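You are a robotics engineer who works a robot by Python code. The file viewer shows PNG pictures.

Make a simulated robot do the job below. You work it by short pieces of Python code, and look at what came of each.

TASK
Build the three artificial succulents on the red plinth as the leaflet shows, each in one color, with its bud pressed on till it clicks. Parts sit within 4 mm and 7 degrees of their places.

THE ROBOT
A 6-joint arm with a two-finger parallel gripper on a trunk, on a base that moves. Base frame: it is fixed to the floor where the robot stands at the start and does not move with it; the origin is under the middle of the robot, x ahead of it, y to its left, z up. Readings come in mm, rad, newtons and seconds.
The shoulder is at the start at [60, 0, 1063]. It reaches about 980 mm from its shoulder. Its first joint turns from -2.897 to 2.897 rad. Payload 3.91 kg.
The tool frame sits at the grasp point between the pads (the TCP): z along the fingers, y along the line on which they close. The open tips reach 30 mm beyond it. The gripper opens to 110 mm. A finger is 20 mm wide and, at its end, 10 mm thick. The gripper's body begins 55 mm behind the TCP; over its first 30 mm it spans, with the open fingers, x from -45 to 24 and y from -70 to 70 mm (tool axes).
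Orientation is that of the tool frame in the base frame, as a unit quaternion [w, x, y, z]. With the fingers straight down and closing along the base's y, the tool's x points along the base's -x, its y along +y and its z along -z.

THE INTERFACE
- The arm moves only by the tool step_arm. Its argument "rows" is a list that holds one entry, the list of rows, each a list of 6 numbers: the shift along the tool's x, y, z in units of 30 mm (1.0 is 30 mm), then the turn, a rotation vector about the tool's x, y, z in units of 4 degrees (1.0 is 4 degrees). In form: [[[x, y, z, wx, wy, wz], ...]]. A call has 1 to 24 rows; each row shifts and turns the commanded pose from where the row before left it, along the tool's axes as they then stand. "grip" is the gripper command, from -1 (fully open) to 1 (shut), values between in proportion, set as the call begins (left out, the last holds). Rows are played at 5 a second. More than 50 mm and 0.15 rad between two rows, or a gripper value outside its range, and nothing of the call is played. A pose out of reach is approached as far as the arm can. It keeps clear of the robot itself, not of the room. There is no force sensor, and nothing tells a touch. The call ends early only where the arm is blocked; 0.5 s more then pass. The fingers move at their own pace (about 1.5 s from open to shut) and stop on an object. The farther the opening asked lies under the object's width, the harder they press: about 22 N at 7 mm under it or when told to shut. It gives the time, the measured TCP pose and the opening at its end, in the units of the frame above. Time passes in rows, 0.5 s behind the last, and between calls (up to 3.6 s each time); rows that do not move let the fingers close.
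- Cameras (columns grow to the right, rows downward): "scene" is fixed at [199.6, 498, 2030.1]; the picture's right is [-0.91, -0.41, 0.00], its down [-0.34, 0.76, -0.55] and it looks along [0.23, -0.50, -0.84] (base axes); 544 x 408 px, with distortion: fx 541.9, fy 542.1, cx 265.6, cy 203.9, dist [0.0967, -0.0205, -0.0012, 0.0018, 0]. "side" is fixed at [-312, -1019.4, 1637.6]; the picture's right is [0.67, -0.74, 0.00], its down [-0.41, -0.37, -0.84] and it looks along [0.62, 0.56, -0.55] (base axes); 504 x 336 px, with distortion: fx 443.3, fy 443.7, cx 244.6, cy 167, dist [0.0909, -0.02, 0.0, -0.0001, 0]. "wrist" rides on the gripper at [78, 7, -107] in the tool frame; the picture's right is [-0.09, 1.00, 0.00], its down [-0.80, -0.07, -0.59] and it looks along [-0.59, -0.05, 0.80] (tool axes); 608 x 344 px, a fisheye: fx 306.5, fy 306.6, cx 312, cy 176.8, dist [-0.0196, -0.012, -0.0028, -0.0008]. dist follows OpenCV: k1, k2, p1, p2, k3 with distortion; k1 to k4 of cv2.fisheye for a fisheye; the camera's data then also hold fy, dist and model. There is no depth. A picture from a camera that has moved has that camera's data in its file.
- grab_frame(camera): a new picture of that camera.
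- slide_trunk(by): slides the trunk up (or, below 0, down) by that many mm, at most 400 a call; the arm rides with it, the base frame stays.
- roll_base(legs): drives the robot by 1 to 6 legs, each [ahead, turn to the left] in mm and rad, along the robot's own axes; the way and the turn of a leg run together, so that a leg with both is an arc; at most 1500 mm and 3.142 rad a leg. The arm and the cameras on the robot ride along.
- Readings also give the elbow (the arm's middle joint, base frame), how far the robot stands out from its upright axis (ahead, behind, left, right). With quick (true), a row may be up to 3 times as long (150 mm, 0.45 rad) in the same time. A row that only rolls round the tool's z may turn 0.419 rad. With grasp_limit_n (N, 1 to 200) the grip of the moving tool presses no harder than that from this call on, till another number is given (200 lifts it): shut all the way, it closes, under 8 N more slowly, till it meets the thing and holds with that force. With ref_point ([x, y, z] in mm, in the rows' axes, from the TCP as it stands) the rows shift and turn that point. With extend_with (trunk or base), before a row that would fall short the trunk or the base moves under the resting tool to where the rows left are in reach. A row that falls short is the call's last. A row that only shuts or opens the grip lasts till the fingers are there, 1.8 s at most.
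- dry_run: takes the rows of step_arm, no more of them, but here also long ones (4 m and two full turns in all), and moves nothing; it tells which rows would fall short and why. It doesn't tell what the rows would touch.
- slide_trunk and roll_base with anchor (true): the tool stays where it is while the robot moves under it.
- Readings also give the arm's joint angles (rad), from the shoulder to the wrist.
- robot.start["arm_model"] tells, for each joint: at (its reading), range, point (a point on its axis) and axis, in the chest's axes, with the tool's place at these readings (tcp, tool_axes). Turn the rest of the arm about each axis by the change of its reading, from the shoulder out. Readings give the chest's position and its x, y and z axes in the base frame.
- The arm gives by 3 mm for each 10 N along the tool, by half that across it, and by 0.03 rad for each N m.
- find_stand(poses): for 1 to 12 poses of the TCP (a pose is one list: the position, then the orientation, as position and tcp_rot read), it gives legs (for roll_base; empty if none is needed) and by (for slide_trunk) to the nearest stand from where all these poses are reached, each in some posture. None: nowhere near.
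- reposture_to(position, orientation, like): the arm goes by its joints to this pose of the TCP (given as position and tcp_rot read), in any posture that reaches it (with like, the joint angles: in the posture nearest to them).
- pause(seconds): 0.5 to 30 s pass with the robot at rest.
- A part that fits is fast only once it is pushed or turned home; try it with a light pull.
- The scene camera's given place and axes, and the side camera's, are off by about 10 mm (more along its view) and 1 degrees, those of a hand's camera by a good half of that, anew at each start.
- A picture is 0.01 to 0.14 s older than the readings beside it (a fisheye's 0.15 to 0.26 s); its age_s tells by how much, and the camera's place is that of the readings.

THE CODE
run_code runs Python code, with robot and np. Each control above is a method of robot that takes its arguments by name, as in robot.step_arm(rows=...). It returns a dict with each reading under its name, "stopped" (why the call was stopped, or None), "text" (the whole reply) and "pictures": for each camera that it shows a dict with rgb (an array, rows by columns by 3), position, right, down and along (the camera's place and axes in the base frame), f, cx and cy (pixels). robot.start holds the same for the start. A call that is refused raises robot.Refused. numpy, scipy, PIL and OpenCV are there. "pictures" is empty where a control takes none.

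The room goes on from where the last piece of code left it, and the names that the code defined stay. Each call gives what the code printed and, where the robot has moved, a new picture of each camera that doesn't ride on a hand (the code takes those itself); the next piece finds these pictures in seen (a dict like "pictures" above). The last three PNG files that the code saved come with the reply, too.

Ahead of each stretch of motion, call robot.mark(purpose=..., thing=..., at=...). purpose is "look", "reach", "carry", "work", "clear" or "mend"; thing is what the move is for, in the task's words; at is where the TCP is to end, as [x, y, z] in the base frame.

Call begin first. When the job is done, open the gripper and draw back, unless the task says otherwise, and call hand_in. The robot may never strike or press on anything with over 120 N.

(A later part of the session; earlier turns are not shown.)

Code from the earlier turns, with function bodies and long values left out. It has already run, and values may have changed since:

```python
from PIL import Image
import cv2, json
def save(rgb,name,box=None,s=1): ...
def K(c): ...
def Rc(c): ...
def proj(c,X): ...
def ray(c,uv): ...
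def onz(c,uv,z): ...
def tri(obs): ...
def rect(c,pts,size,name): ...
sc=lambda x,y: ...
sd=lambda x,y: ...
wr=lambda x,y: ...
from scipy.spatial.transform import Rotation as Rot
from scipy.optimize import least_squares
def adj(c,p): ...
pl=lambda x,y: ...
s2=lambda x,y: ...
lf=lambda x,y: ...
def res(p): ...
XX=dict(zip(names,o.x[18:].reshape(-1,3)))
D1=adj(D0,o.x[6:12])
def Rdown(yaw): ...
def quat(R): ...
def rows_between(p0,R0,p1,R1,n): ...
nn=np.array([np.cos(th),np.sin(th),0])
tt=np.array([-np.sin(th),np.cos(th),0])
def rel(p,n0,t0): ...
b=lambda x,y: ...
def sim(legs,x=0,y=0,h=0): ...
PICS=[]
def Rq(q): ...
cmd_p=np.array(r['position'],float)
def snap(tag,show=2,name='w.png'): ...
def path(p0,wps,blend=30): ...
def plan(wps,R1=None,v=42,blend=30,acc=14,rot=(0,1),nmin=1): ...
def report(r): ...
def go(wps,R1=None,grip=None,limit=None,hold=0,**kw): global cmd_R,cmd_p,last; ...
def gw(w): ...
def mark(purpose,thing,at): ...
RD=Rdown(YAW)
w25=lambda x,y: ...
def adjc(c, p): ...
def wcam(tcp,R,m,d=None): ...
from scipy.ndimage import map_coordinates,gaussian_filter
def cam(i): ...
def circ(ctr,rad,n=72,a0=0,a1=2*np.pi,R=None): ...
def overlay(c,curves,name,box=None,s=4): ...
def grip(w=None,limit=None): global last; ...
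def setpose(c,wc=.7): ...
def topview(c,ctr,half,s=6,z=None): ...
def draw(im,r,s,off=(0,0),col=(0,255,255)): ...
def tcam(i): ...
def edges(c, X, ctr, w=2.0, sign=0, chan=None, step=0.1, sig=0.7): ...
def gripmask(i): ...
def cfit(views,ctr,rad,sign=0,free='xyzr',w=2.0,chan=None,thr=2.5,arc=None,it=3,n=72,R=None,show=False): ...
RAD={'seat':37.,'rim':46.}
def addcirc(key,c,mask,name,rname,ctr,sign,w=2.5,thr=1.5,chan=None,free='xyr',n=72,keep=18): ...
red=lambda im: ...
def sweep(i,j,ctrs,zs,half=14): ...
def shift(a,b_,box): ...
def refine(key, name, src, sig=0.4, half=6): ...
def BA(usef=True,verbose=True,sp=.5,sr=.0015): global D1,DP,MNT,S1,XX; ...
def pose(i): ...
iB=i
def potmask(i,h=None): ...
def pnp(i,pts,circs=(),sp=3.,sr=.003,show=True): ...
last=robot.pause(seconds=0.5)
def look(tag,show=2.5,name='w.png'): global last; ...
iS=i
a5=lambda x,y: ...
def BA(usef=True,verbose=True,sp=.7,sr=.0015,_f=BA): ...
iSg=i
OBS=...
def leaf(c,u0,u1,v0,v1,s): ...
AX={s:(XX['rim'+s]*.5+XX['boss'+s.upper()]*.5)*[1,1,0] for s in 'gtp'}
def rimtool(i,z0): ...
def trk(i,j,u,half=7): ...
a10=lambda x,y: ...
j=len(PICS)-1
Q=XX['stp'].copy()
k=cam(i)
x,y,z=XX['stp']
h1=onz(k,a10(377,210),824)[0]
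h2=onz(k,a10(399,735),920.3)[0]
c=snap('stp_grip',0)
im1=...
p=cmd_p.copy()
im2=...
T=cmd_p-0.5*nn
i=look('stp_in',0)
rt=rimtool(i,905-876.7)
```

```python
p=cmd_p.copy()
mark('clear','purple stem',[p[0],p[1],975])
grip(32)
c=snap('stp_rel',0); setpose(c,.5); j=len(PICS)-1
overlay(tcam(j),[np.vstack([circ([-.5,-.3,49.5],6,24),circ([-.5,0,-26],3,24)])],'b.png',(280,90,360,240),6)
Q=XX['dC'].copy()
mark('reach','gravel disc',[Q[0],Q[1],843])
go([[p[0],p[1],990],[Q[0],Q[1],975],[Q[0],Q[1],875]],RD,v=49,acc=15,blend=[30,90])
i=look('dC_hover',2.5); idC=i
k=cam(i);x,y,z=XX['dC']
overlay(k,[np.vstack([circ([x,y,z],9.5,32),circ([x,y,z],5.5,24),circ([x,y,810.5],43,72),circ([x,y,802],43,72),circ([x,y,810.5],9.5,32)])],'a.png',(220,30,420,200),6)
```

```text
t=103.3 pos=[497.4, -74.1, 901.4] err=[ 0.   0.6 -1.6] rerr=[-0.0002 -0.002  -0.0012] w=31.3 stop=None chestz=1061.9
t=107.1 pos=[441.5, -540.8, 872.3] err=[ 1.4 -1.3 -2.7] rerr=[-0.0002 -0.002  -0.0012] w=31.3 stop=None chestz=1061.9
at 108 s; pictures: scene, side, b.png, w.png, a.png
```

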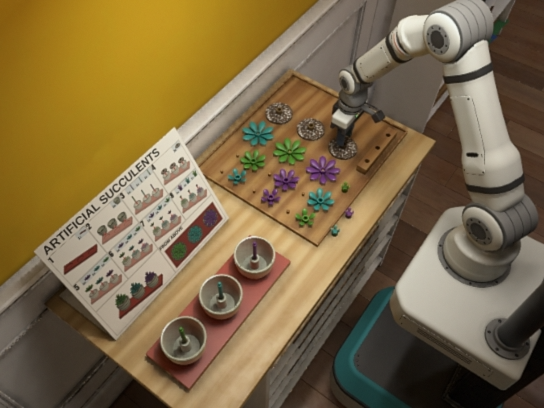

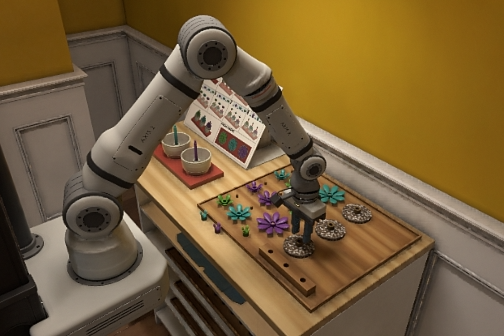

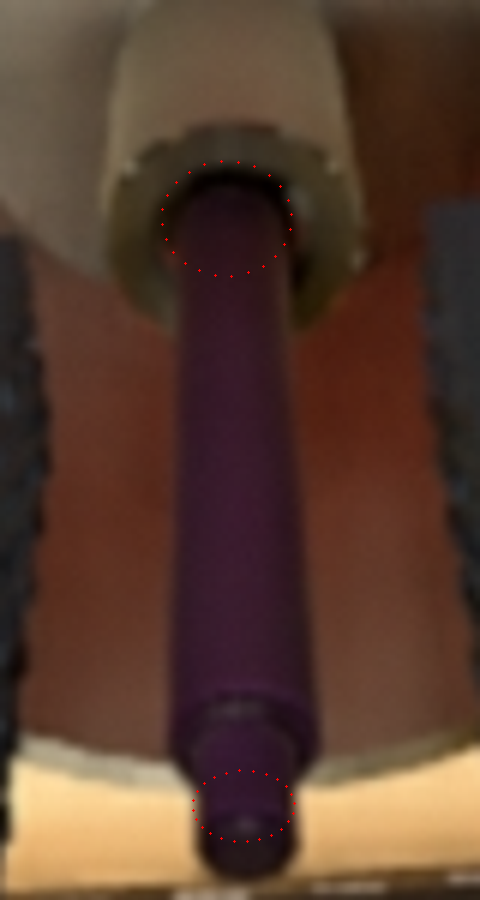

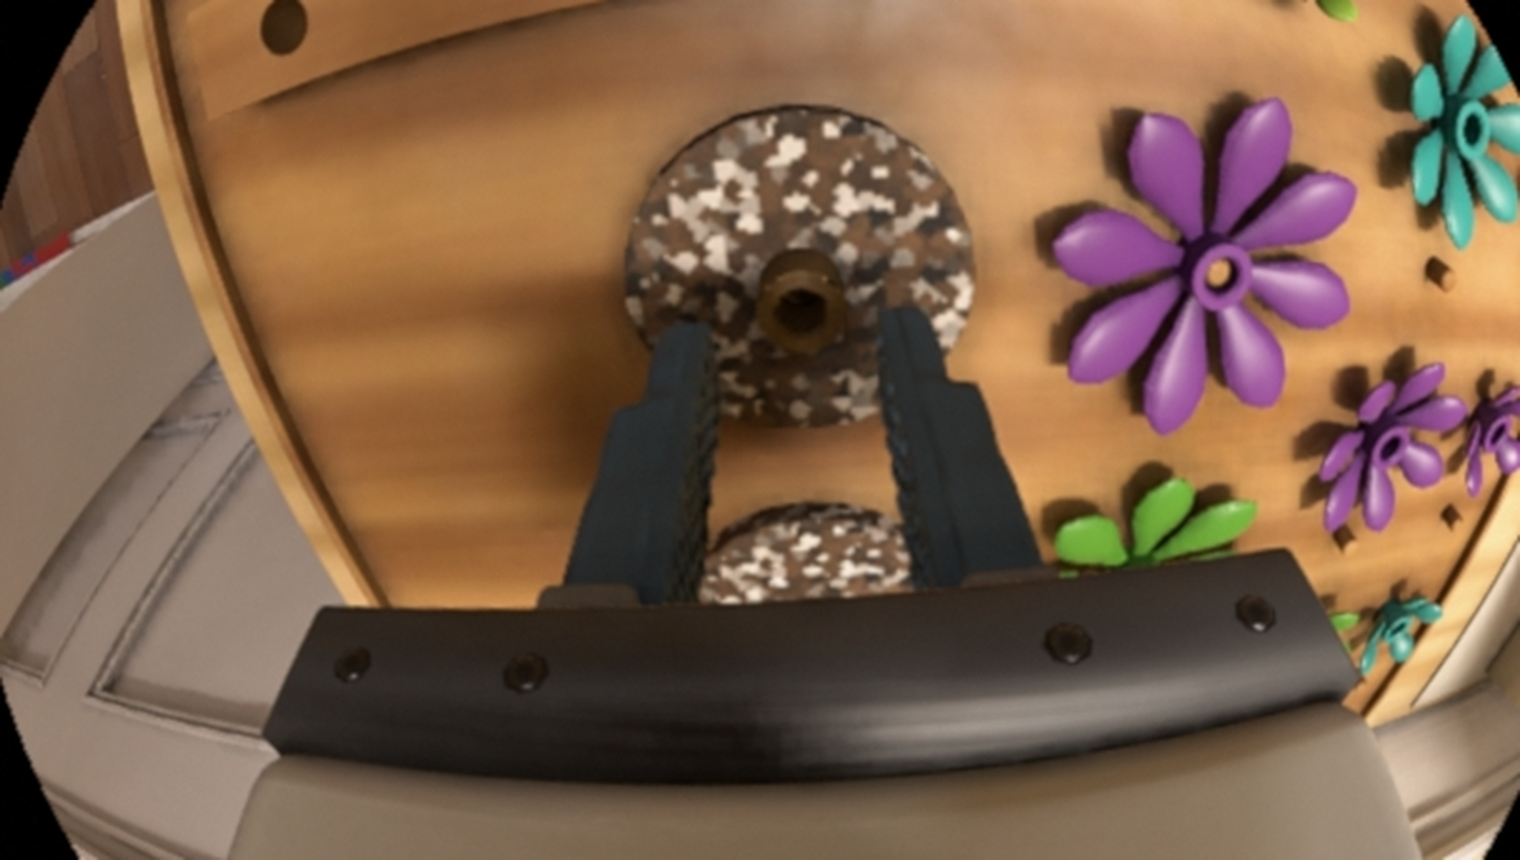

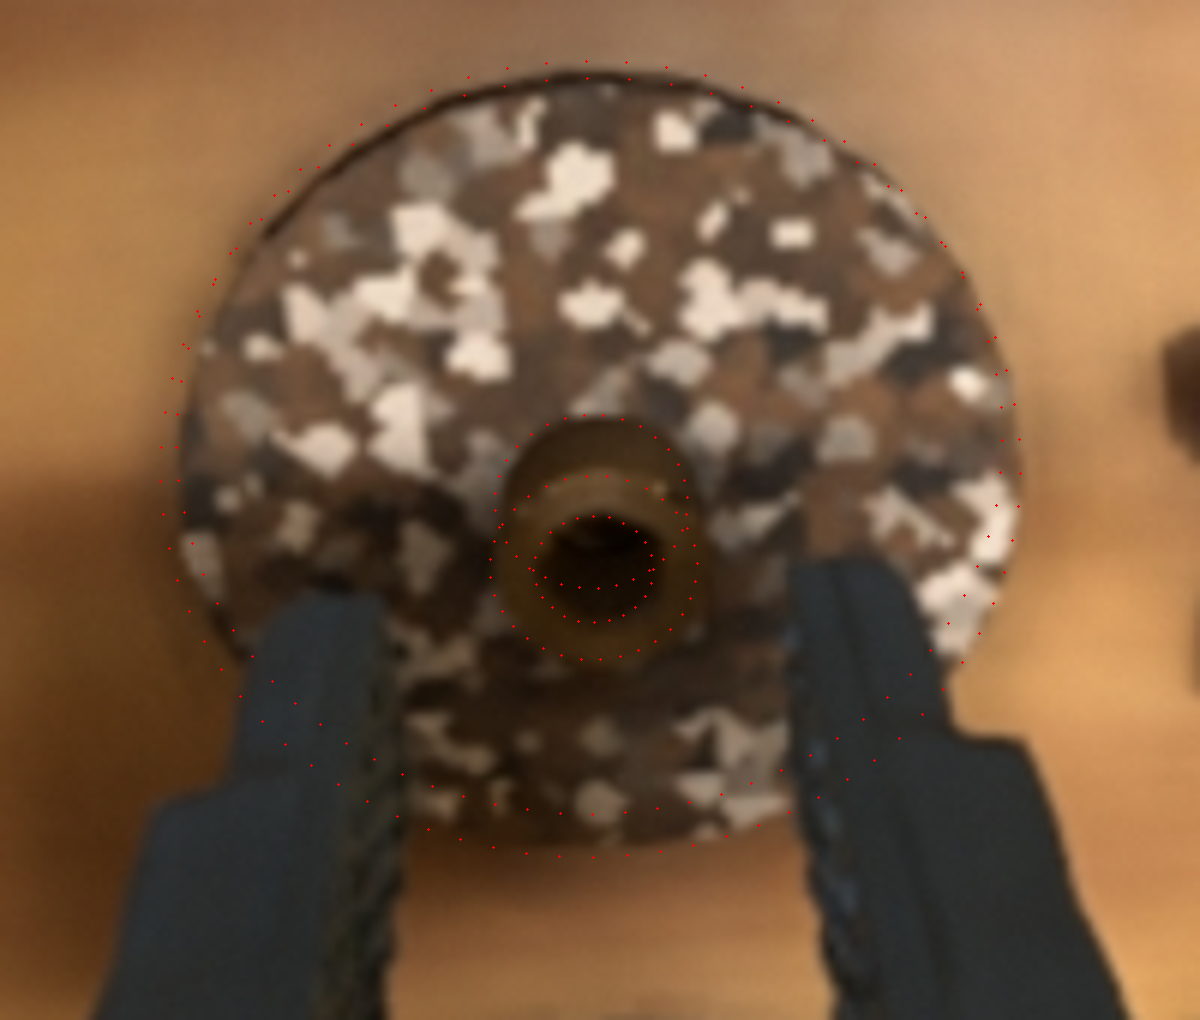

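```python
a6=lambda x,y:(220+x/6-.5,30+y/6-.5)
OBS.append((idC,'dC',a6(602,568),.5))
for n_,u in dict(Lp=(1223,277),Mt=(1473,129),Mp=(1393,447),Sp=(1498,433),St=(1398,629),p5=(1447,281),p3=(1351,545)).items(): OBS.append((idC,n_,w25(*u),.6))
BA(verbose=False)
t_,R_=pose(idC); print('true',t_.round(2),'true-cmd',(t_-cmd_p).round(2),XX['dC'].round(2),XX['Lp'].round(2))
zs=np.arange(800,820,.25)
for j in(2,3,iSg,1): print(j,sweep(idC,j,[(415,-535),(425,-560),(430,-515)],zs,8))
k=cam(idC)
d0=cfit([(k,gripmask(idC))],[*XX['dC'][:2],810.5],42,0,'xyr',w=2,thr=2,show=True); print('outline',d0.round(2))
d1=cfit([(k,gripmask(idC))],XX['dC'],5.4,+1,'xyr',w=1.5,thr=.8,show=True); print('hole',d1.round(2))
Image.fromarray(draw(draw(topview(k,[*d0[:2],810.5],48,10),d0[3],10),10,10)).save('a.png')
```

```text
rms 0.46 mount [-1.1618 -2.7517  4.273   0.0039 -0.      0.0018] +- [0.4459 0.2742 0.5635 0.0009 0.0011 0.0009] {'seat': 37.29, 'rim': 46.04}
true [ 441.07 -541.16  872.69] true-cmd [ 1.02 -1.69 -2.31] [ 439.8  -539.51  825.47] [ 459.5  -433.45  815.48]
2 [((415, -535), np.float64(811.75), np.float64(0.93)), ((425, -560), np.float64(811.0), np.float64(0.9)), ((430, -515), np.float64(811.5), np.float64(0.91))]
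3 [((415, -535), np.float64(812.0), np.float64(0.92)), ((425, -560), np.float64(811.25), np.float64(0.86)), ((430, -515), np.float64(812.25), np.float64(0.92))]
20 [((415, -535), np.float64(812.75), np.float64(0.94)), ((425, -560), np.float64(819.5), np.float64(0.11)), ((430, -515), np.float64(813.0), np.float64(0.97))]
1 [((415, -535), np.float64(813.25), np.float64(0.87)), ((425, -560), np.float64(810.75), np.float64(0.88)), ((430, -515), np.float64(808.25), np.float64(0.82))]
n [49] med 0.35
outline [ 439.55 -539.56  810.5    42.04]
n [71] med 0.1
hole [ 439.66 -539.45  825.47    5.48]
at 108 s; pictures: a.png
```

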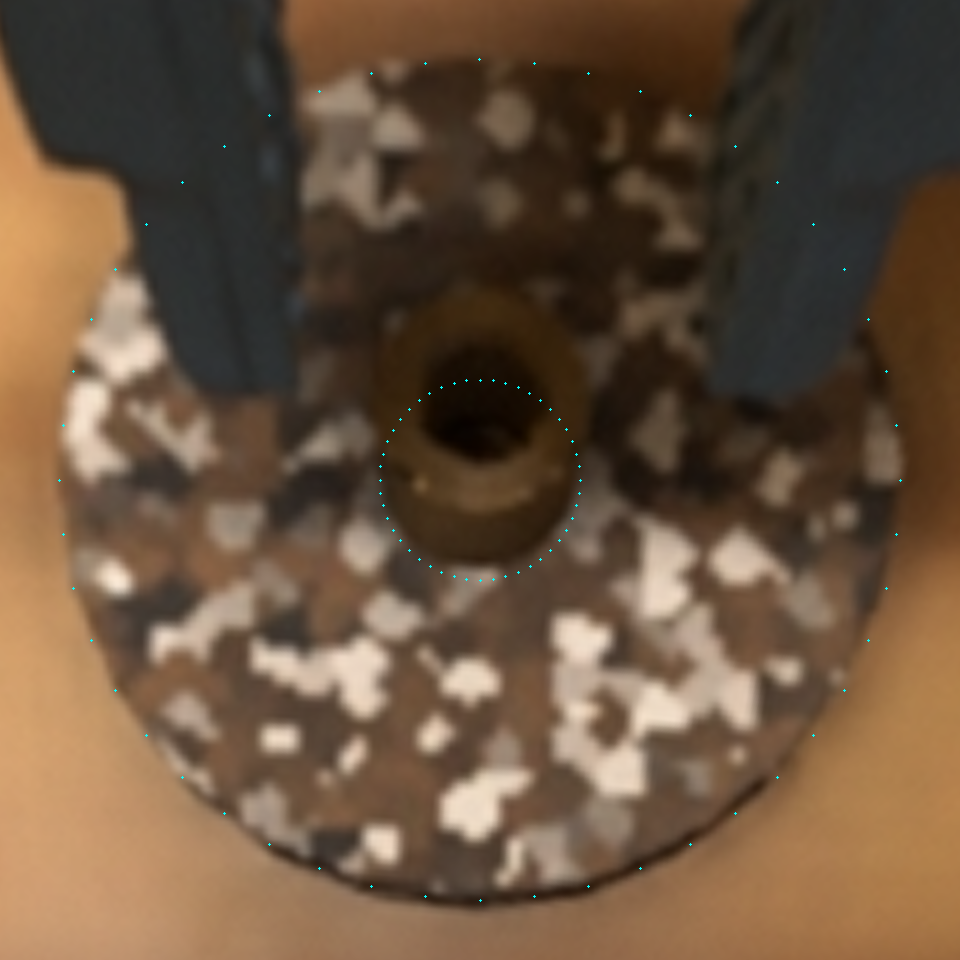

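```python
ZD=812.3
DT=dict(ctr=np.array([439.7,-539.5,ZD]))
# template of the gravel face, for finding a disc in the hand
g_=np.arange(-39,39.01,.6);GA,GB=np.meshgrid(g_,g_,indexing='ij');rr=np.hypot(GA,GB);sel=(rr<39)&(rr>13)&~((GA>0)&(np.abs(GB)<13)&(GA<24))
DP_=np.c_[GA[sel],GB[sel]]  # n,t
def norm_img(rgb,s=.8):
    g=np.log(rgb.astype(float).mean(2)+12); return gaussian_filter(g,s)-gaussian_filter(g,7)
u=proj(k,DT['ctr']+DP_[:,:1]*nn+DP_[:,1:]*tt); mk=cv2.dilate(gripmask(idC),np.ones((5,5),np.uint8))[u[:,1].round().astype(int),u[:,0].round().astype(int)]==0
DT['P']=DP_[mk]; DT['v']={s:map_coordinates(norm_img(PICS[idC]['rgb'],s),[u[mk,1],u[mk,0]],order=1) for s in(3,1.5,.8)}
def disc_tool(i,z0,x0=0,y0=0,tilt=True):
    kk=tcam(i); m=cv2.dilate(gripmask(i),np.ones((5,5),np.uint8)); p=np.array([x0,y0,z0,0,0,0.]); P_=np.c_[-DT['P'][:,0],DT['P'][:,1],0*DT['P'][:,0]]
    for s in(3,1.5,.8):
        im=norm_img(PICS[i]['rgb'],s); U=lambda p:proj(kk,p[:3]+P_@Rot.from_rotvec(p[3:]/50).as_matrix().T)
        u=U(p); ok=(u[:,1]>3)&(m[np.clip(u[:,1].round().astype(int),0,343),np.clip(u[:,0].round().astype(int),0,607)]==0)
        def res(p):
            u=U(p)[ok]; v=map_coordinates(im,[u[:,1],u[:,0]],order=1); t=DT['v'][s][ok]
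            return np.r_[v/v.std()-t/t.std(),p[3:5]*(1 if (tilt and s<1) else 100)]
        o=least_squares(res,p,loss='soft_l1',f_scale=.5,diff_step=None,x_scale=1.); p=o.x
    print('disc in tool',p[:3].round(2),'rot deg',np.degrees(p[3:]/50).round(2),'res',np.sqrt(np.mean(o.fun**2)).round(2)); return p
disc_tool(idC,60,1,1)
T=cmd_p+(DT['ctr']-t_)
go([[T[0],T[1],860],[T[0],T[1],846.7]],RD,v=12,acc=7,blend=8)
grip()
i=look('dC_grip',2.5)
hd=disc_tool(i,32)
```

```text
disc in tool [ 1.73  1.39 60.39] rot deg [-0.01  0.07 -0.07] res 0.0
t=108.8 pos=[437.3, -537.8, 845.2] err=[-1.4  0.  -1.5] rerr=[-0.0002 -0.002  -0.0012] w=31.3 stop=None chestz=1061.9
t=109.6 pos=[437.4, -537.8, 845.4] err=[-1.3  0.  -1.3] rerr=[-0.0002 -0.002  -0.0012] w=18.8 stop=None chestz=1061.9
disc in tool [-2.06 -0.18 32.3 ] rot deg [-0.11  0.32 -0.09] res 0.27
at 110 s; pictures: scene, side, w.png
```

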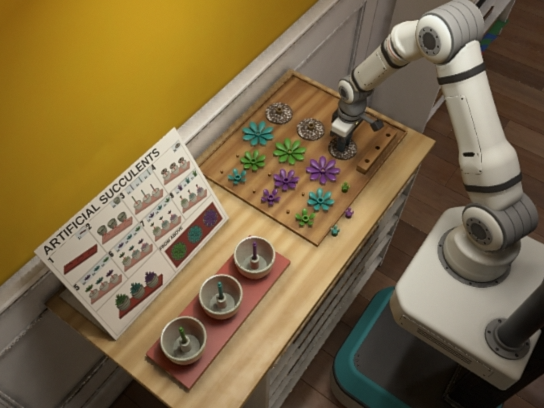

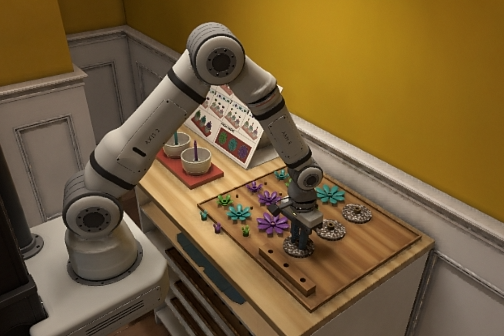

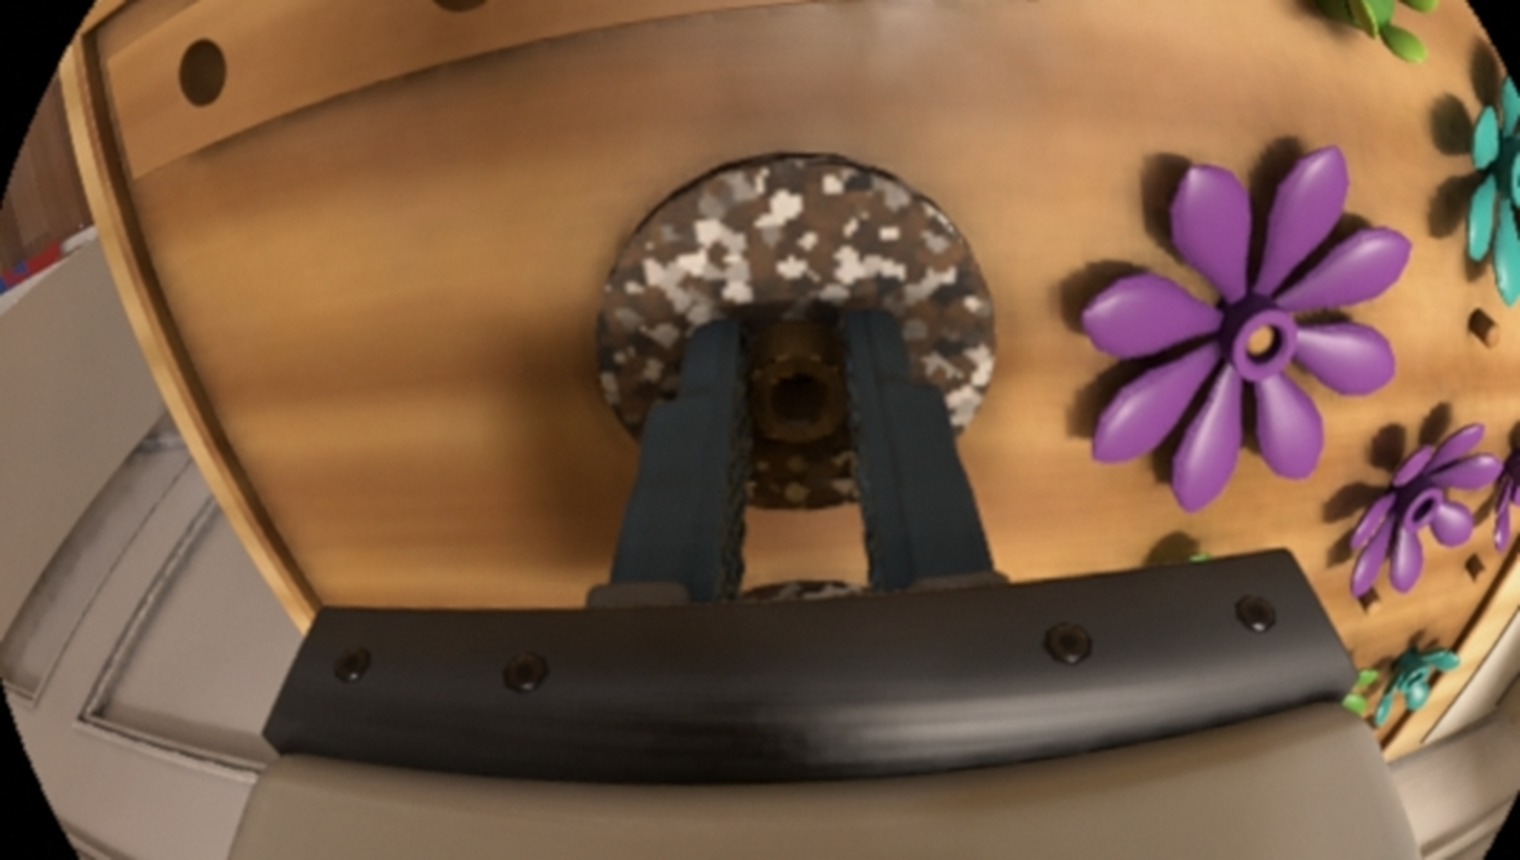

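```python
idCg=i
mark('carry','gravel disc',[AX['g'][0],AX['g'][1],896])
p=cmd_p.copy(); T=AX['g']+hd[0]*nn-hd[1]*tt
go([[p[0],p[1],1005],[T[0],T[1],1005],[T[0],T[1],981]],RD,v=49,acc=16,blend=[75,22])
i=look('dC_over',2.5)
hd=disc_tool(i,32,-2)
```

```text
t=115.0 pos=[542.0, 182.9, 977.0] err=[-1.9  0.8 -4. ] rerr=[-0.0002 -0.002  -0.0012] w=18.8 stop=None chestz=1061.9
disc in tool [-2.13 -0.16 32.35] rot deg [-0.2   0.51 -0.16] res 0.29
at 115 s; pictures: scene, side, w.png
```

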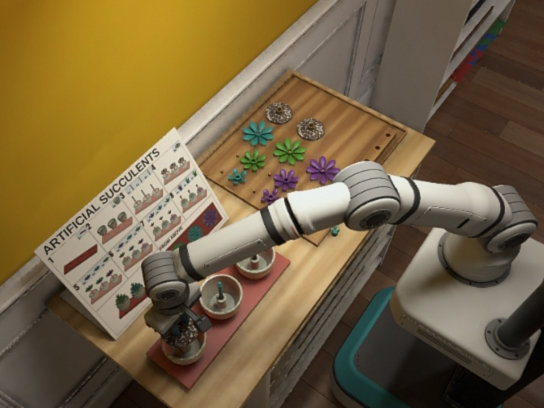

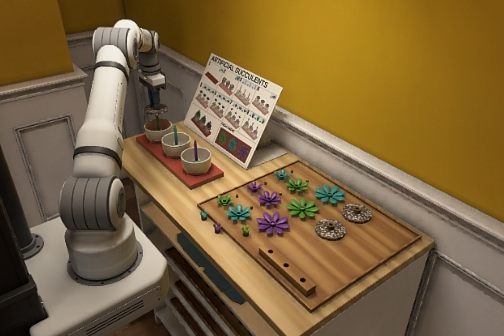

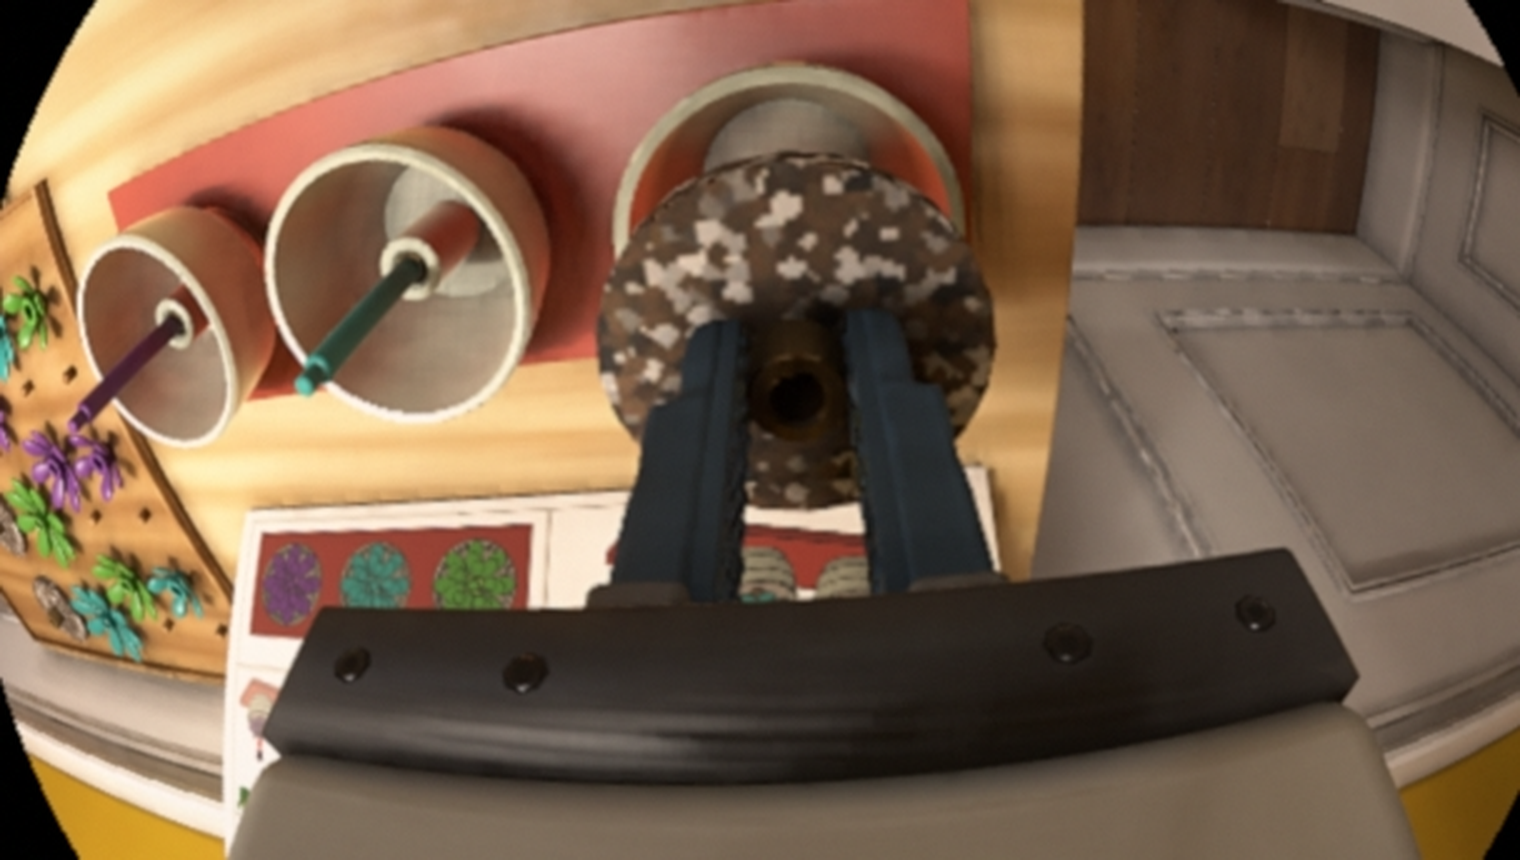

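```python
def idx(tag): return [j for j,c in enumerate(PICS) if c['tag']==tag][-1]
def lin_edges(c,X,D,w,chan,sign,sig=.7,step=.1):
    im=gaussian_filter(chan(c['rgb'].astype(float)),sig); s=np.arange(-w,w+1e-6,step)
    U=proj(c,(X[:,None,:]+s[None,:,None]*D[:,None,:]).reshape(-1,3)).reshape(len(X),len(s),2)
    f=map_coordinates(im,[U[...,1],U[...,0]],order=3,mode='nearest'); gq=np.gradient(f,axis=1)/np.linalg.norm(U[:,1]-U[:,0],axis=1)[:,None]*sign
    j=gq.argmax(1); a=np.arange(len(X)); return U[a,j],np.where((j>0)&(j<len(s)-1),gq[a,j],0)
gray=lambda im:im.mean(2)
notred=lambda im:200*im[...,1]/(im[...,0]+8)
def feats():
    out=[]
    for s in 'gtp':
        X=circ(XX['rim'+s],RAD['rim'],90); D=(X-XX['rim'+s])/RAD['rim']; out.append(('rim'+s,X,D,gray,+1,2.5))
    C=(XX['plA']+XX['plB']+XX['plC']+XX['plD'])/4
    for a,b_ in(('plA','plB'),('plB','plC'),('plC','plD'),('plD','plA')):
        n_=int(np.linalg.norm(XX[a]-XX[b_])/4); X=np.linspace(XX[a],XX[b_],n_)[1:-1]; d=np.cross(XX[b_]-XX[a],[0,0,1.]); d/=np.linalg.norm(d); d*=np.sign(d@(XX[a]-C))
        out.append((a+b_,X,np.tile(d,(len(X),1)),notred,+1,4))
    return out
def hull_mask(m,k,P_):
    cv2.fillConvexPoly(m,cv2.convexHull(np.round(proj(k,P_)).astype(np.int32)),1); return m
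def locate(i,held=None,use=None,show=True,name=None,sr=.002,plants=None):
    i%=len(PICS); c=PICS[i]; m=gripmask(i)
    if held is not None: hull_mask(m,tcam(i),held)
    m=cv2.dilate(m,np.ones((3,3),np.uint8)); d=np.zeros(6); d[:3]=(c['tcp_read']-c['tcp'])*.5
    for w_ in(3.5,2,1.2,1.0):
        k=wcam(c['tcp'],c['R'],MNT,d); k['rgb']=c['rgb']; E=[]
        mp=m.copy()
        for s in 'gtp': hull_mask(mp,k,np.vstack([circ(XX['rim'+s]+[0,0,dz],r_,24) for dz,r_ in((0,53),(-37,52),(-60,40))]))
        for nm,X,D,ch,sg,thr in feats():
            if use and not any(nm.startswith(u_) for u_ in use): continue
            u,st=lin_edges(k,X,D,w_,ch,sg); mm=m if nm.startswith('rim') else mp
            ok=(st>thr)&(u[:,1]>2)&(u[:,1]<340)&(np.hypot(u[:,0]-312,u[:,1]-176.8)<300)&(u[:,0]>3)&(u[:,0]<604)
            ok&=mm[np.clip(u[:,1].round().astype(int),0,343),np.clip(u[:,0].round().astype(int),0,607)]==0
            if ok.sum()>3:
                tg=np.cross(D[ok],[0,0,1.]); t2=proj(k,X[ok]+tg*.5)-proj(k,X[ok]); t2/=np.linalg.norm(t2,axis=1)[:,None]
                E.append((nm,X[ok],u[ok],np.c_[-t2[:,1],t2[:,0]]))
        def res(d):
            k=wcam(c['tcp'],c['R'],MNT,d)
            return np.concatenate([((proj(k,X)-u)*n2).sum(1)/.3 for nm,X,u,n2 in E]+[np.tile(np.r_[d[:3]/3,d[3:]/sr],8)])
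        o=least_squares(res,d,loss='cauchy',x_scale=[1,1,1,.003,.003,.003]); d=o.x
    DP[i]=d; t_,R_=pose(i); k=cam(i)
    if show: print(c['tag'],'true',t_.round(2),'-cmd',(t_-c['cmd_p']).round(2),'-read',(t_-c['tcp_read']).round(2),'rot',Rot.from_matrix(R_@c['cmd_R'].T).as_rotvec().round(4),{nm:(len(u),round(float(np.median(((proj(k,X)-u)*n2).sum(1))),2)) for nm,X,u,n2 in E})
    if name: overlay(k,[X for nm,X,u,n2 in E],name,None,2.5)
    return t_,R_
heldstem=np.vstack([circ([0,0,z],7,12) for z in(-26,90)])
for tg in('stg_over','stg_over2','stg_in','stg_rel','stt_over','stt_in','stt_rel','stp_over','stp_in','stp_rel'):
    j=idx(tg); t_,R_=locate(j,heldstem,use=['rim']); locate(j,heldstem)
helddisc=lambda h:np.vstack([circ(h[:3]+[0,0,dz],43,24) for dz in(0,9)])
locate(i,helddisc(hd),use=['rim']);locate(i,helddisc(hd),name='a.png')
```

```text
stg_over true [547.84 179.56 950.59] -cmd [ 1.51 -0.14 -2.41] -read [0.74 0.16 0.49] rot [-0.0005 -0.0003 -0.0014] {'rimg': (61, 0.0), 'rimt': (90, -0.0), 'rimp': (89, -0.17)}
stg_over true [547.78 179.53 950.32] -cmd [ 1.45 -0.17 -2.68] -read [0.68 0.13 0.22] rot [-0.0011 -0.0009 -0.0003] {'rimg': (61, 0.02), 'rimt': (90, -0.02), 'rimp': (89, -0.17), 'plBplC': (50, 0.4), 'plCplD': (16, 0.29), 'plDplA': (23, 0.39)}
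stg_over2 true [545.06 181.84 947.44] -cmd [ 1.01 -0.33 -2.06] -read [ 0.96 -0.16  1.24] rot [-0.0006 -0.0002 -0.0013] {'rimg': (56, 0.0), 'rimt': (90, -0.0), 'rimp': (90, -0.15)}
stg_over2 true [544.6  181.8  947.24] -cmd [ 0.55 -0.37 -2.26] -read [ 0.5  -0.2   1.04] rot [-0.0019 -0.0079 -0.0008] {'rimg': (56, -0.01), 'rimt': (90, 0.02), 'rimp': (83, -0.09), 'plBplC': (70, 0.25), 'plCplD': (16, 0.17), 'plDplA': (4, 0.87)}
stg_in true [545.68 181.44 904.72] -cmd [ 1.33 -0.67 -1.58] -read [0.78 0.34 0.82] rot [-0.0003  0.0002 -0.0053] {'rimg': (60, 0.02), 'rimt': (90, -0.0), 'rimp': (43, -0.38)}
stg_in true [545.6  181.36 904.46] -cmd [ 1.25 -0.75 -1.84] -read [0.7  0.26 0.56] rot [-0.0015 -0.0067 -0.0034] {'rimg': (60, -0.01), 'rimt': (89, 0.15), 'rimp': (45, -0.07), 'plBplC': (66, 0.14), 'plCplD': (15, 0.3)}
stg_rel true [545.85 181.46 904.51] -cmd [ 1.51 -0.65 -1.79] -read [0.85 0.26 1.01] rot [ 0.      0.0004 -0.0054] {'rimg': (53, 0.16), 'rimt': (90, 0.0), 'rimp': (41, -0.29)}
stg_rel true [545.79 181.34 904.2 ] -cmd [ 1.44 -0.77 -2.1 ] -read [0.79 0.14 0.7 ] rot [-0.0014 -0.0063 -0.0035] {'rimg': (53, -0.01), 'rimt': (90, 0.13), 'rimp': (43, -0.06), 'plBplC': (66, 0.12), 'plCplD': (15, 0.14)}
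stt_over true [521.3   54.74 950.99] -cmd [ 0.06  0.88 -1.01] -read [-0.5   0.24  0.49] rot [-0.0001 -0.0001 -0.0031] {'rimg': (84, 0.08), 'rimt': (61, -0.16), 'rimp': (90, 0.0)}
stt_over true [521.4   54.72 950.98] -cmd [ 0.15  0.86 -1.02] -read [-0.4   0.22  0.48] rot [ 0.0003  0.0018 -0.0028] {'rimg': (84, 0.08), 'rimt': (61, -0.0), 'rimp': (90, -0.02), 'plBplC': (17, -0.11), 'plCplD': (5, 0.24), 'plDplA': (25, 0.42)}
stt_in true [521.74  53.4  905.04] -cmd [ 0.9   0.07 -0.56] -read [1.64 0.5  0.74] rot [ 0.0012  0.0006 -0.0031] {'rimg': (87, 0.11), 'rimt': (63, -0.61), 'rimp': (90, 0.0)}
stt_in true [521.77  53.37 905.04] -cmd [ 0.93  0.04 -0.56] -read [1.67 0.47 0.74] rot [ 0.0018  0.0027 -0.0027] {'rimg': (87, 0.09), 'rimt': (63, -0.43), 'rimp': (90, -0.02), 'plBplC': (37, -0.09), 'plCplD': (5, 0.41), 'plDplA': (18, 0.56)}
stt_rel true [521.77  53.29 904.6 ] -cmd [ 0.93 -0.04 -1.  ] -read [1.57 0.39 0.7 ] rot [ 0.0013  0.001  -0.0032] {'rimg': (87, 0.1), 'rimt': (53, -0.84), 'rimp': (90, 0.0)}
stt_rel true [521.8   53.27 904.6 ] -cmd [ 0.96 -0.06 -1.  ] -read [1.6  0.37 0.7 ] rot [ 0.0019  0.0036 -0.0028] {'rimg': (87, 0.02), 'rimt': (54, -0.64), 'rimp': (90, -0.01), 'plBplC': (35, -0.1), 'plCplD': (5, 0.5), 'plDplA': (19, 0.37)}
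stp_over true [497.97 -74.24 951.45] -cmd [ 0.11  0.59 -0.55] -read [1.87 0.46 0.15] rot [0.0019 0.0001 0.0024] {'rimg': (20, -0.05), 'rimt': (89, 0.03), 'rimp': (60, 0.03)}
stp_over true [497.96 -74.4  950.94] -cmd [ 0.1   0.43 -1.06] -read [ 1.86  0.3  -0.36] rot [ 0.0042 -0.0003 -0.0015] {'rimg': (46, -0.13), 'rimt': (90, 0.0), 'rimp': (60, -0.01), 'plAplB': (15, 0.25), 'plBplC': (30, 0.28), 'plDplA': (18, 0.27)}
stp_in true [497.97 -74.37 904.53] -cmd [0.6  0.37 1.53] -read [1.57 0.43 0.73] rot [-0.0005 -0.0006  0.0083] {'rimg': (4, -0.3), 'rimt': (87, 0.01), 'rimp': (58, -0.0)}
stp_in true [497.8  -74.35 904.32] -cmd [0.43 0.39 1.32] -read [1.4  0.45 0.52] rot [-0.0006 -0.011   0.0068] {'rimt': (84, 0.12), 'rimp': (58, -0.01), 'plAplB': (13, 0.68), 'plBplC': (44, 0.19)}
stp_rel true [497.69 -74.54 902.02] -cmd [ 0.32  0.2  -0.98] -read [ 0.29 -0.44  0.62] rot [-0.0004 -0.0008  0.009 ] {'rimt': (87, 0.01), 'rimp': (55, 0.01)}
stp_rel true [497.54 -74.5  901.71] -cmd [ 0.17  0.24 -1.29] -read [ 0.14 -0.4   0.31] rot [-0.0003 -0.0116  0.0071] {'rimt': (84, 0.12), 'rimp': (54, -0.0), 'plAplB': (13, 0.57), 'plBplC': (47, 0.16)}
dC_over true [543.36 183.67 976.8 ] -cmd [-0.53  1.53 -4.2 ] -read [ 1.46  0.57 -0.4 ] rot [-0.0038 -0.0008 -0.0004] {'rimg': (33, 0.14), 'rimt': (82, -0.09), 'rimp': (87, -0.11)}
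dC_over true [543.45 183.65 976.11] -cmd [-0.43  1.51 -4.89] -read [ 1.55  0.55 -1.09] rot [-0.0059 -0.0026 -0.0007] {'rimg': (33, -0.02), 'rimt': (71, 0.09), 'rimp': (88, -0.09), 'plBplC': (74, 0.25), 'plCplD': (17, -0.11), 'plDplA': (14, 0.51)}
at 115 s; pictures: a.png
```

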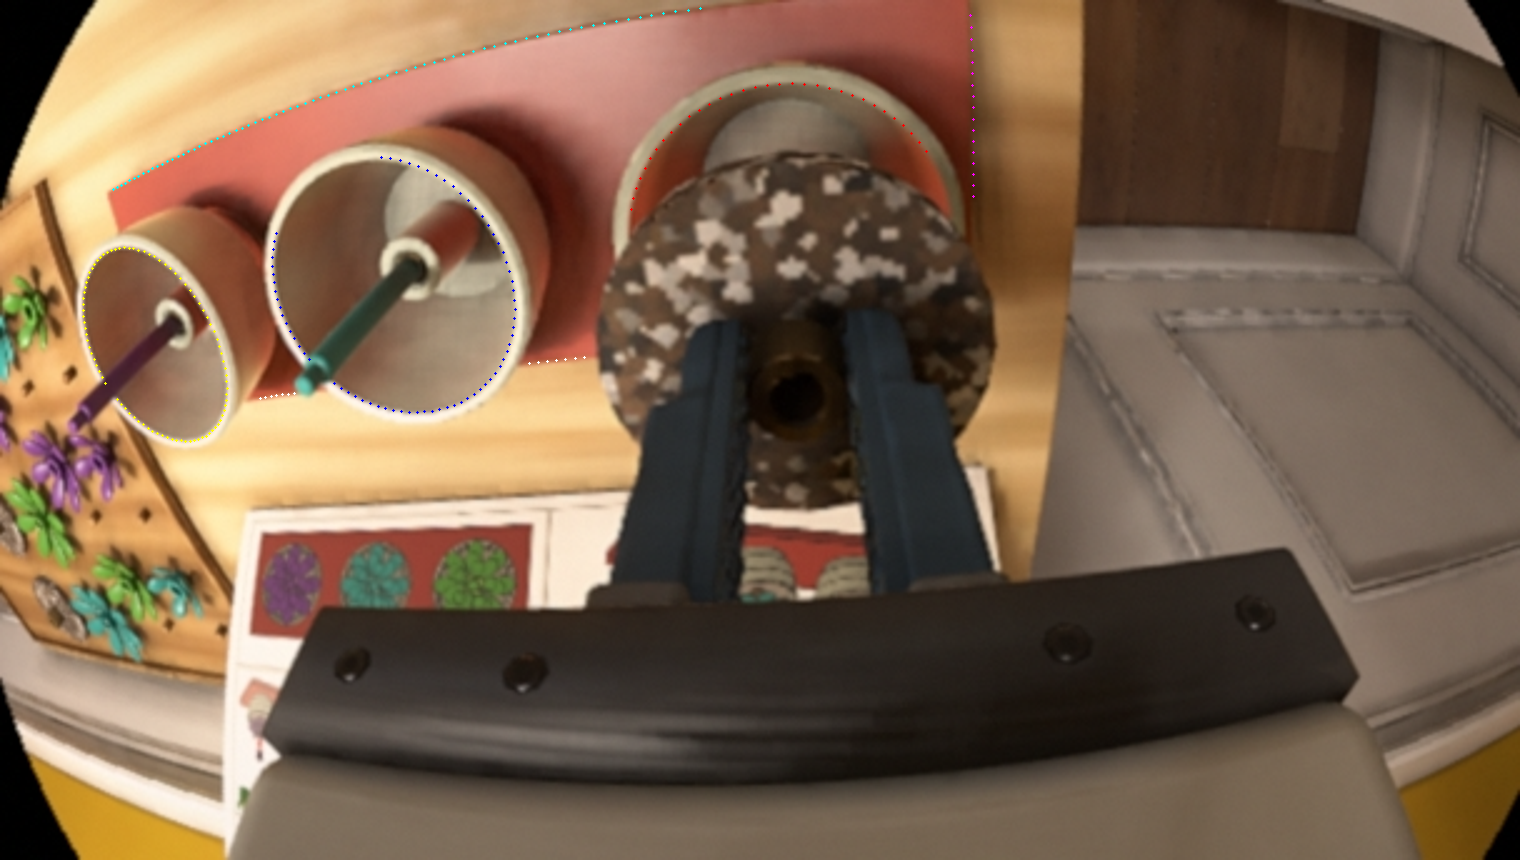

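```python
for tg in('stg_rel','stt_over','stt_rel','stp_over','stp_rel'): locate(idx(tg),heldstem,use=['rim'],show=False)
locate(i,helddisc(hd),use=['rim'],show=False)
bx=lambda x,y,s:(280+x/s-.5,90+y/s-.5)
PIN={}
for s,ob in dict(g=[('stg_rel',bx(336,1080,8)),('stt_over',wr(1083,284))],t=[('stt_rel',bx(248,808,6)),('stp_over',wr(1084,280)),('dC_over',w25(304,387))],p=[('stp_rel',bx(246,846,6)),('dC_over',w25(73,427))]).items():
    X,r_=tri([(cam(idx(t)),u) for t,u in ob]); PIN[s]=X; print(s,X.round(2),r_,'vs rim',((X-XX['rim'+s])@np.array([nn,tt,[0,0,1]]).T).round(2))
t_,R_=pose(i); hole=t_+R_@(hd[:3]+[0,0,8.3]); print('hole bottom',hole.round(2),'to pin',((PIN['g']-hole)@np.array([nn,tt,[0,0,1]]).T).round(2))
```

```text
g [546.31 181.78 930.4 ] [array([-0.4, -1.1]), array([0.2, 0.7])] vs rim [ 0.19  0.17 53.7 ]
t [521.71  53.54 930.74] [array([-0.2, -1.3]), array([0.2, 1.3]), array([-0.1, -0.5])] vs rim [ 0.49 -0.26 53.82]
p [498.02 -74.46 931.29] [array([ 0. , -0.3]), array([-0. ,  0.1])] vs rim [-0.24 -0.17 54.09]
hole bottom [545.45 182.96 936.16] to pin [ 1.06 -1.01 -5.75]
at 115 s; pictures: none, as the robot has not moved
```

```python
T=cmd_p+0.9*nn-0.8*tt
go([[T[0],T[1],978],[T[0],T[1],967]],RD,v=5,acc=4,blend=2)
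i=look('dC_on',0)
hd=disc_tool(i,32,-2)
t_,R_=locate(i,helddisc(hd),use=['rim']); hole=t_+R_@(hd[:3]+[0,0,8.3]); print('to pin',((PIN['g']-hole)@np.array([nn,tt,[0,0,1]]).T).round(2))
```

```text
t=116.7 pos=[544.7, 182.4, 963.2] err=[ 0.1  1.2 -3.8] rerr=[-0.0002 -0.002  -0.0012] w=18.8 stop=None chestz=1061.9
disc in tool [-2.1  -0.15 32.33] rot deg [-0.2   0.66 -0.17] res 0.3
dC_on true [545.72 182.41 963.81] -cmd [ 1.1   1.22 -3.19] -read [1.02 0.01 0.51] rot [-0.0021 -0.0006 -0.0006] {'rimg': (37, 0.11), 'rimt': (82, -0.02), 'rimp': (88, -0.13)}
to pin [-1.44 -0.28  7.22]
at 117 s; pictures: scene, side
```

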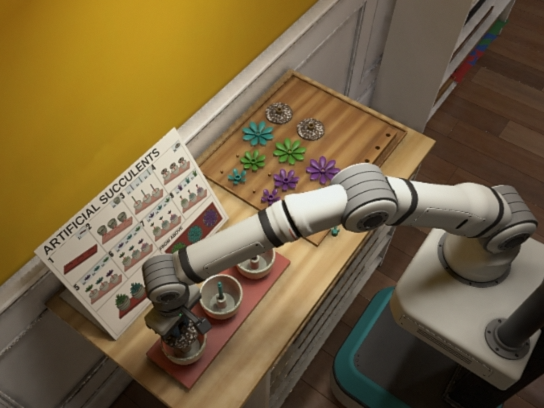

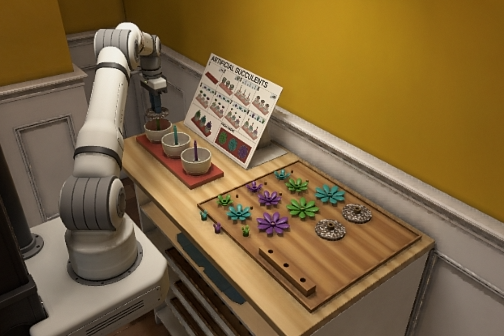

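```python
T=cmd_p-1.1*nn-0.3*tt
go([[T[0],T[1],964],[T[0],T[1],897]],RD,v=12,acc=4,blend=2)
i=look('dC_down',2)
hd=disc_tool(i,32,-2)
t_,R_=locate(i,helddisc(hd),use=['rim']); hole=t_+R_@(hd[:3]+[0,0,8.3]); print('bottom',hole.round(2),((XX['rimg']-hole)@np.array([nn,tt,[0,0,1]]).T).round(2))
```

```text
t=119.3 pos=[543.2, 180.6, 896.9] err=[-0.3 -0.5 -0.1] rerr=[-0.0024 -0.0038 -0.0012] w=18.8 stop=None chestz=1062.1
disc in tool [-2.17 -0.09 32.16] rot deg [-0.62 -0.07 -0.38] res 0.34
dC_down true [543.79 181.14 899.01] -cmd [0.3  0.04 2.01] -read [0.59 0.54 2.11] rot [-0.0008 -0.0022 -0.008 ] {'rimg': (46, -0.0), 'rimt': (87, -0.0), 'rimp': (5, -0.18)}
bottom [545.99 180.6  858.56] [-0.09  1.04 18.14]
at 120 s; pictures: scene, side, w.png
```

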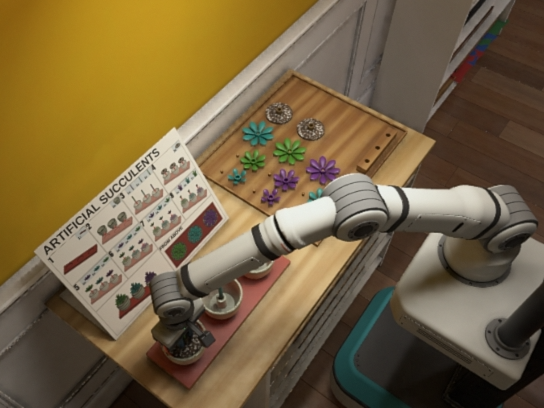

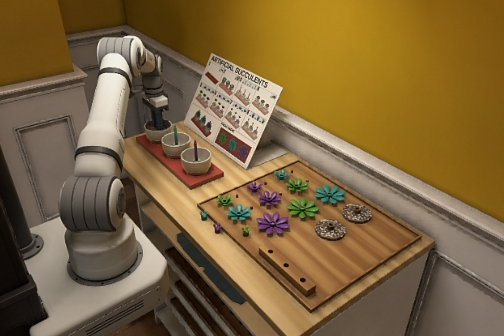

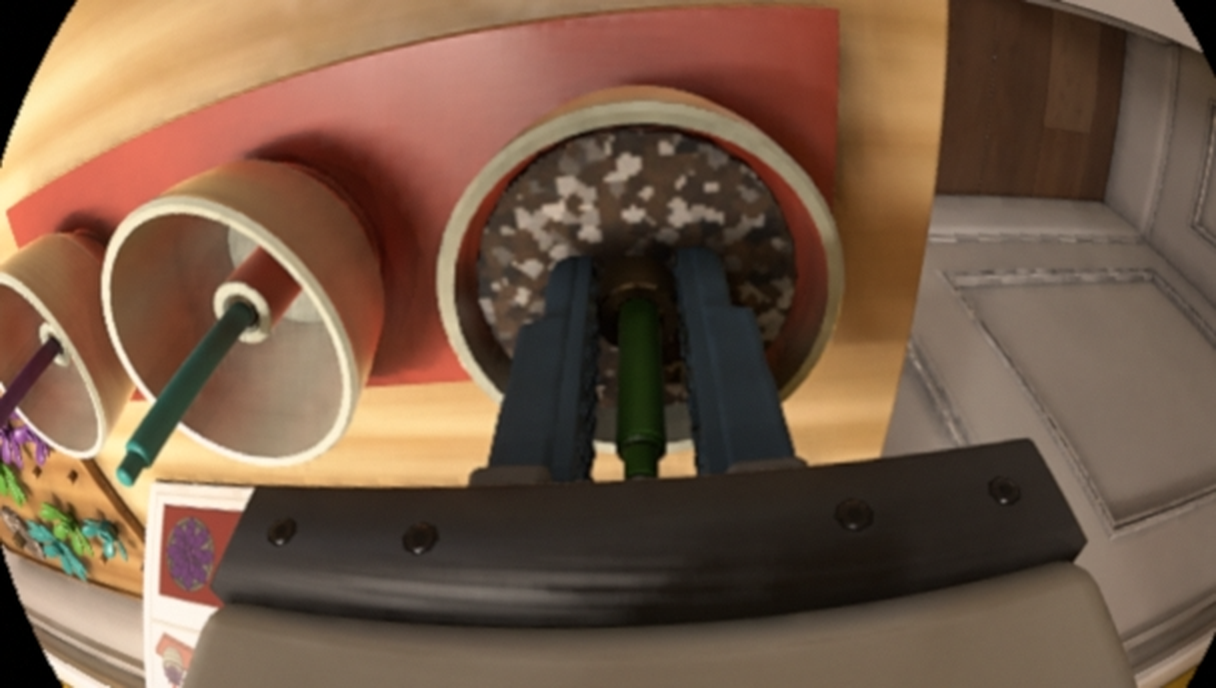

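```python
def sweep2(i,j,ctrs,zs,half=20):
    out=[]
    for ctr in ctrs:
        sc_=[]
        for z in zs:
            a=np.log(topview(cam(i),[*ctr,z],half,1.5).astype(float).sum(2)).mean(1);b_=np.log(topview(cam(j),[*ctr,z],half,1.5).astype(float).sum(2)).mean(1)
            a=gaussian_filter(a,1)-gaussian_filter(a,7);b_=gaussian_filter(b_,1)-gaussian_filter(b_,7)
            sc_.append((a*b_).sum()/np.sqrt((a*a).sum()*(b_*b_).sum()))
        out.append((float(zs[int(np.argmax(sc_))]),round(float(max(sc_)),2)))
    return out
zs=np.arange(792,815,.25)
ct=[(n_*nn+t_*tt)[:2] for n_,t_ in((500,-545),(520,-545),(540,-545),(510,-570),(530,-570))]
print(sweep2(idC,iSg,ct,zs),sweep2(idC,iS,ct,zs),sweep2(idC,iB,[(n_*nn+t_*tt)[:2] for n_,t_ in((590,-520),(590,-500))],zs,10),sep='\n')
cur=lambda n_:[np.vstack([circ([*XX[n_][:2],812.3],42,60)]),circ([*XX[n_][:2],804],42,60),circ([*XX[n_][:2],801],42,60)]
def crop_at(k,X,half,curves,s):
    u=proj(k,X)[0]; return overlay(k,curves,None,(int(u[0])-half,int(u[1])-half,int(u[0])+half,int(u[1])+half),s)
Image.fromarray(np.hstack([crop_at(cam(idC),XX['dB']-[30,0,15],50,cur('dB'),7),crop_at(cam(3),XX['dC']-[0,10,15],50,cur('dC'),7)])).save('a.png')
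D1['rgb']=seen['side']['rgb']
Image.fromarray(crop_at(D1,XX['dB'],30,[],16)).save('b.png')
```

```text
code57:7: RuntimeWarning: divide by zero encountered in log
  a=np.log(topview(cam(i),[*ctr,z],half,1.5).astype(float).sum(2)).mean(1);b_=np.log(topview(cam(j),[*ctr,z],half,1.5).astype(float).sum(2)).mean(1)
code57:8: RuntimeWarning: invalid value encountered in subtract
  a=gaussian_filter(a,1)-gaussian_filter(a,7);b_=gaussian_filter(b_,1)-gaussian_filter(b_,7)
numpy/_core/_methods.py:51: RuntimeWarning: invalid value encountered in reduce
  return umr_sum(a, axis, dtype, out, keepdims, initial, where)
[(804.25, 0.85), (793.25, 0.52), (805.5, 0.83), (814.75, 0.39), (809.75, 0.83)]
[(808.0, 0.5), (809.75, 0.48), (806.75, 0.58), (792.0, 0.49), (814.75, -0.23)]
[(792.0, nan), (792.0, nan)]
at 120 s; pictures: a.png, b.png
```

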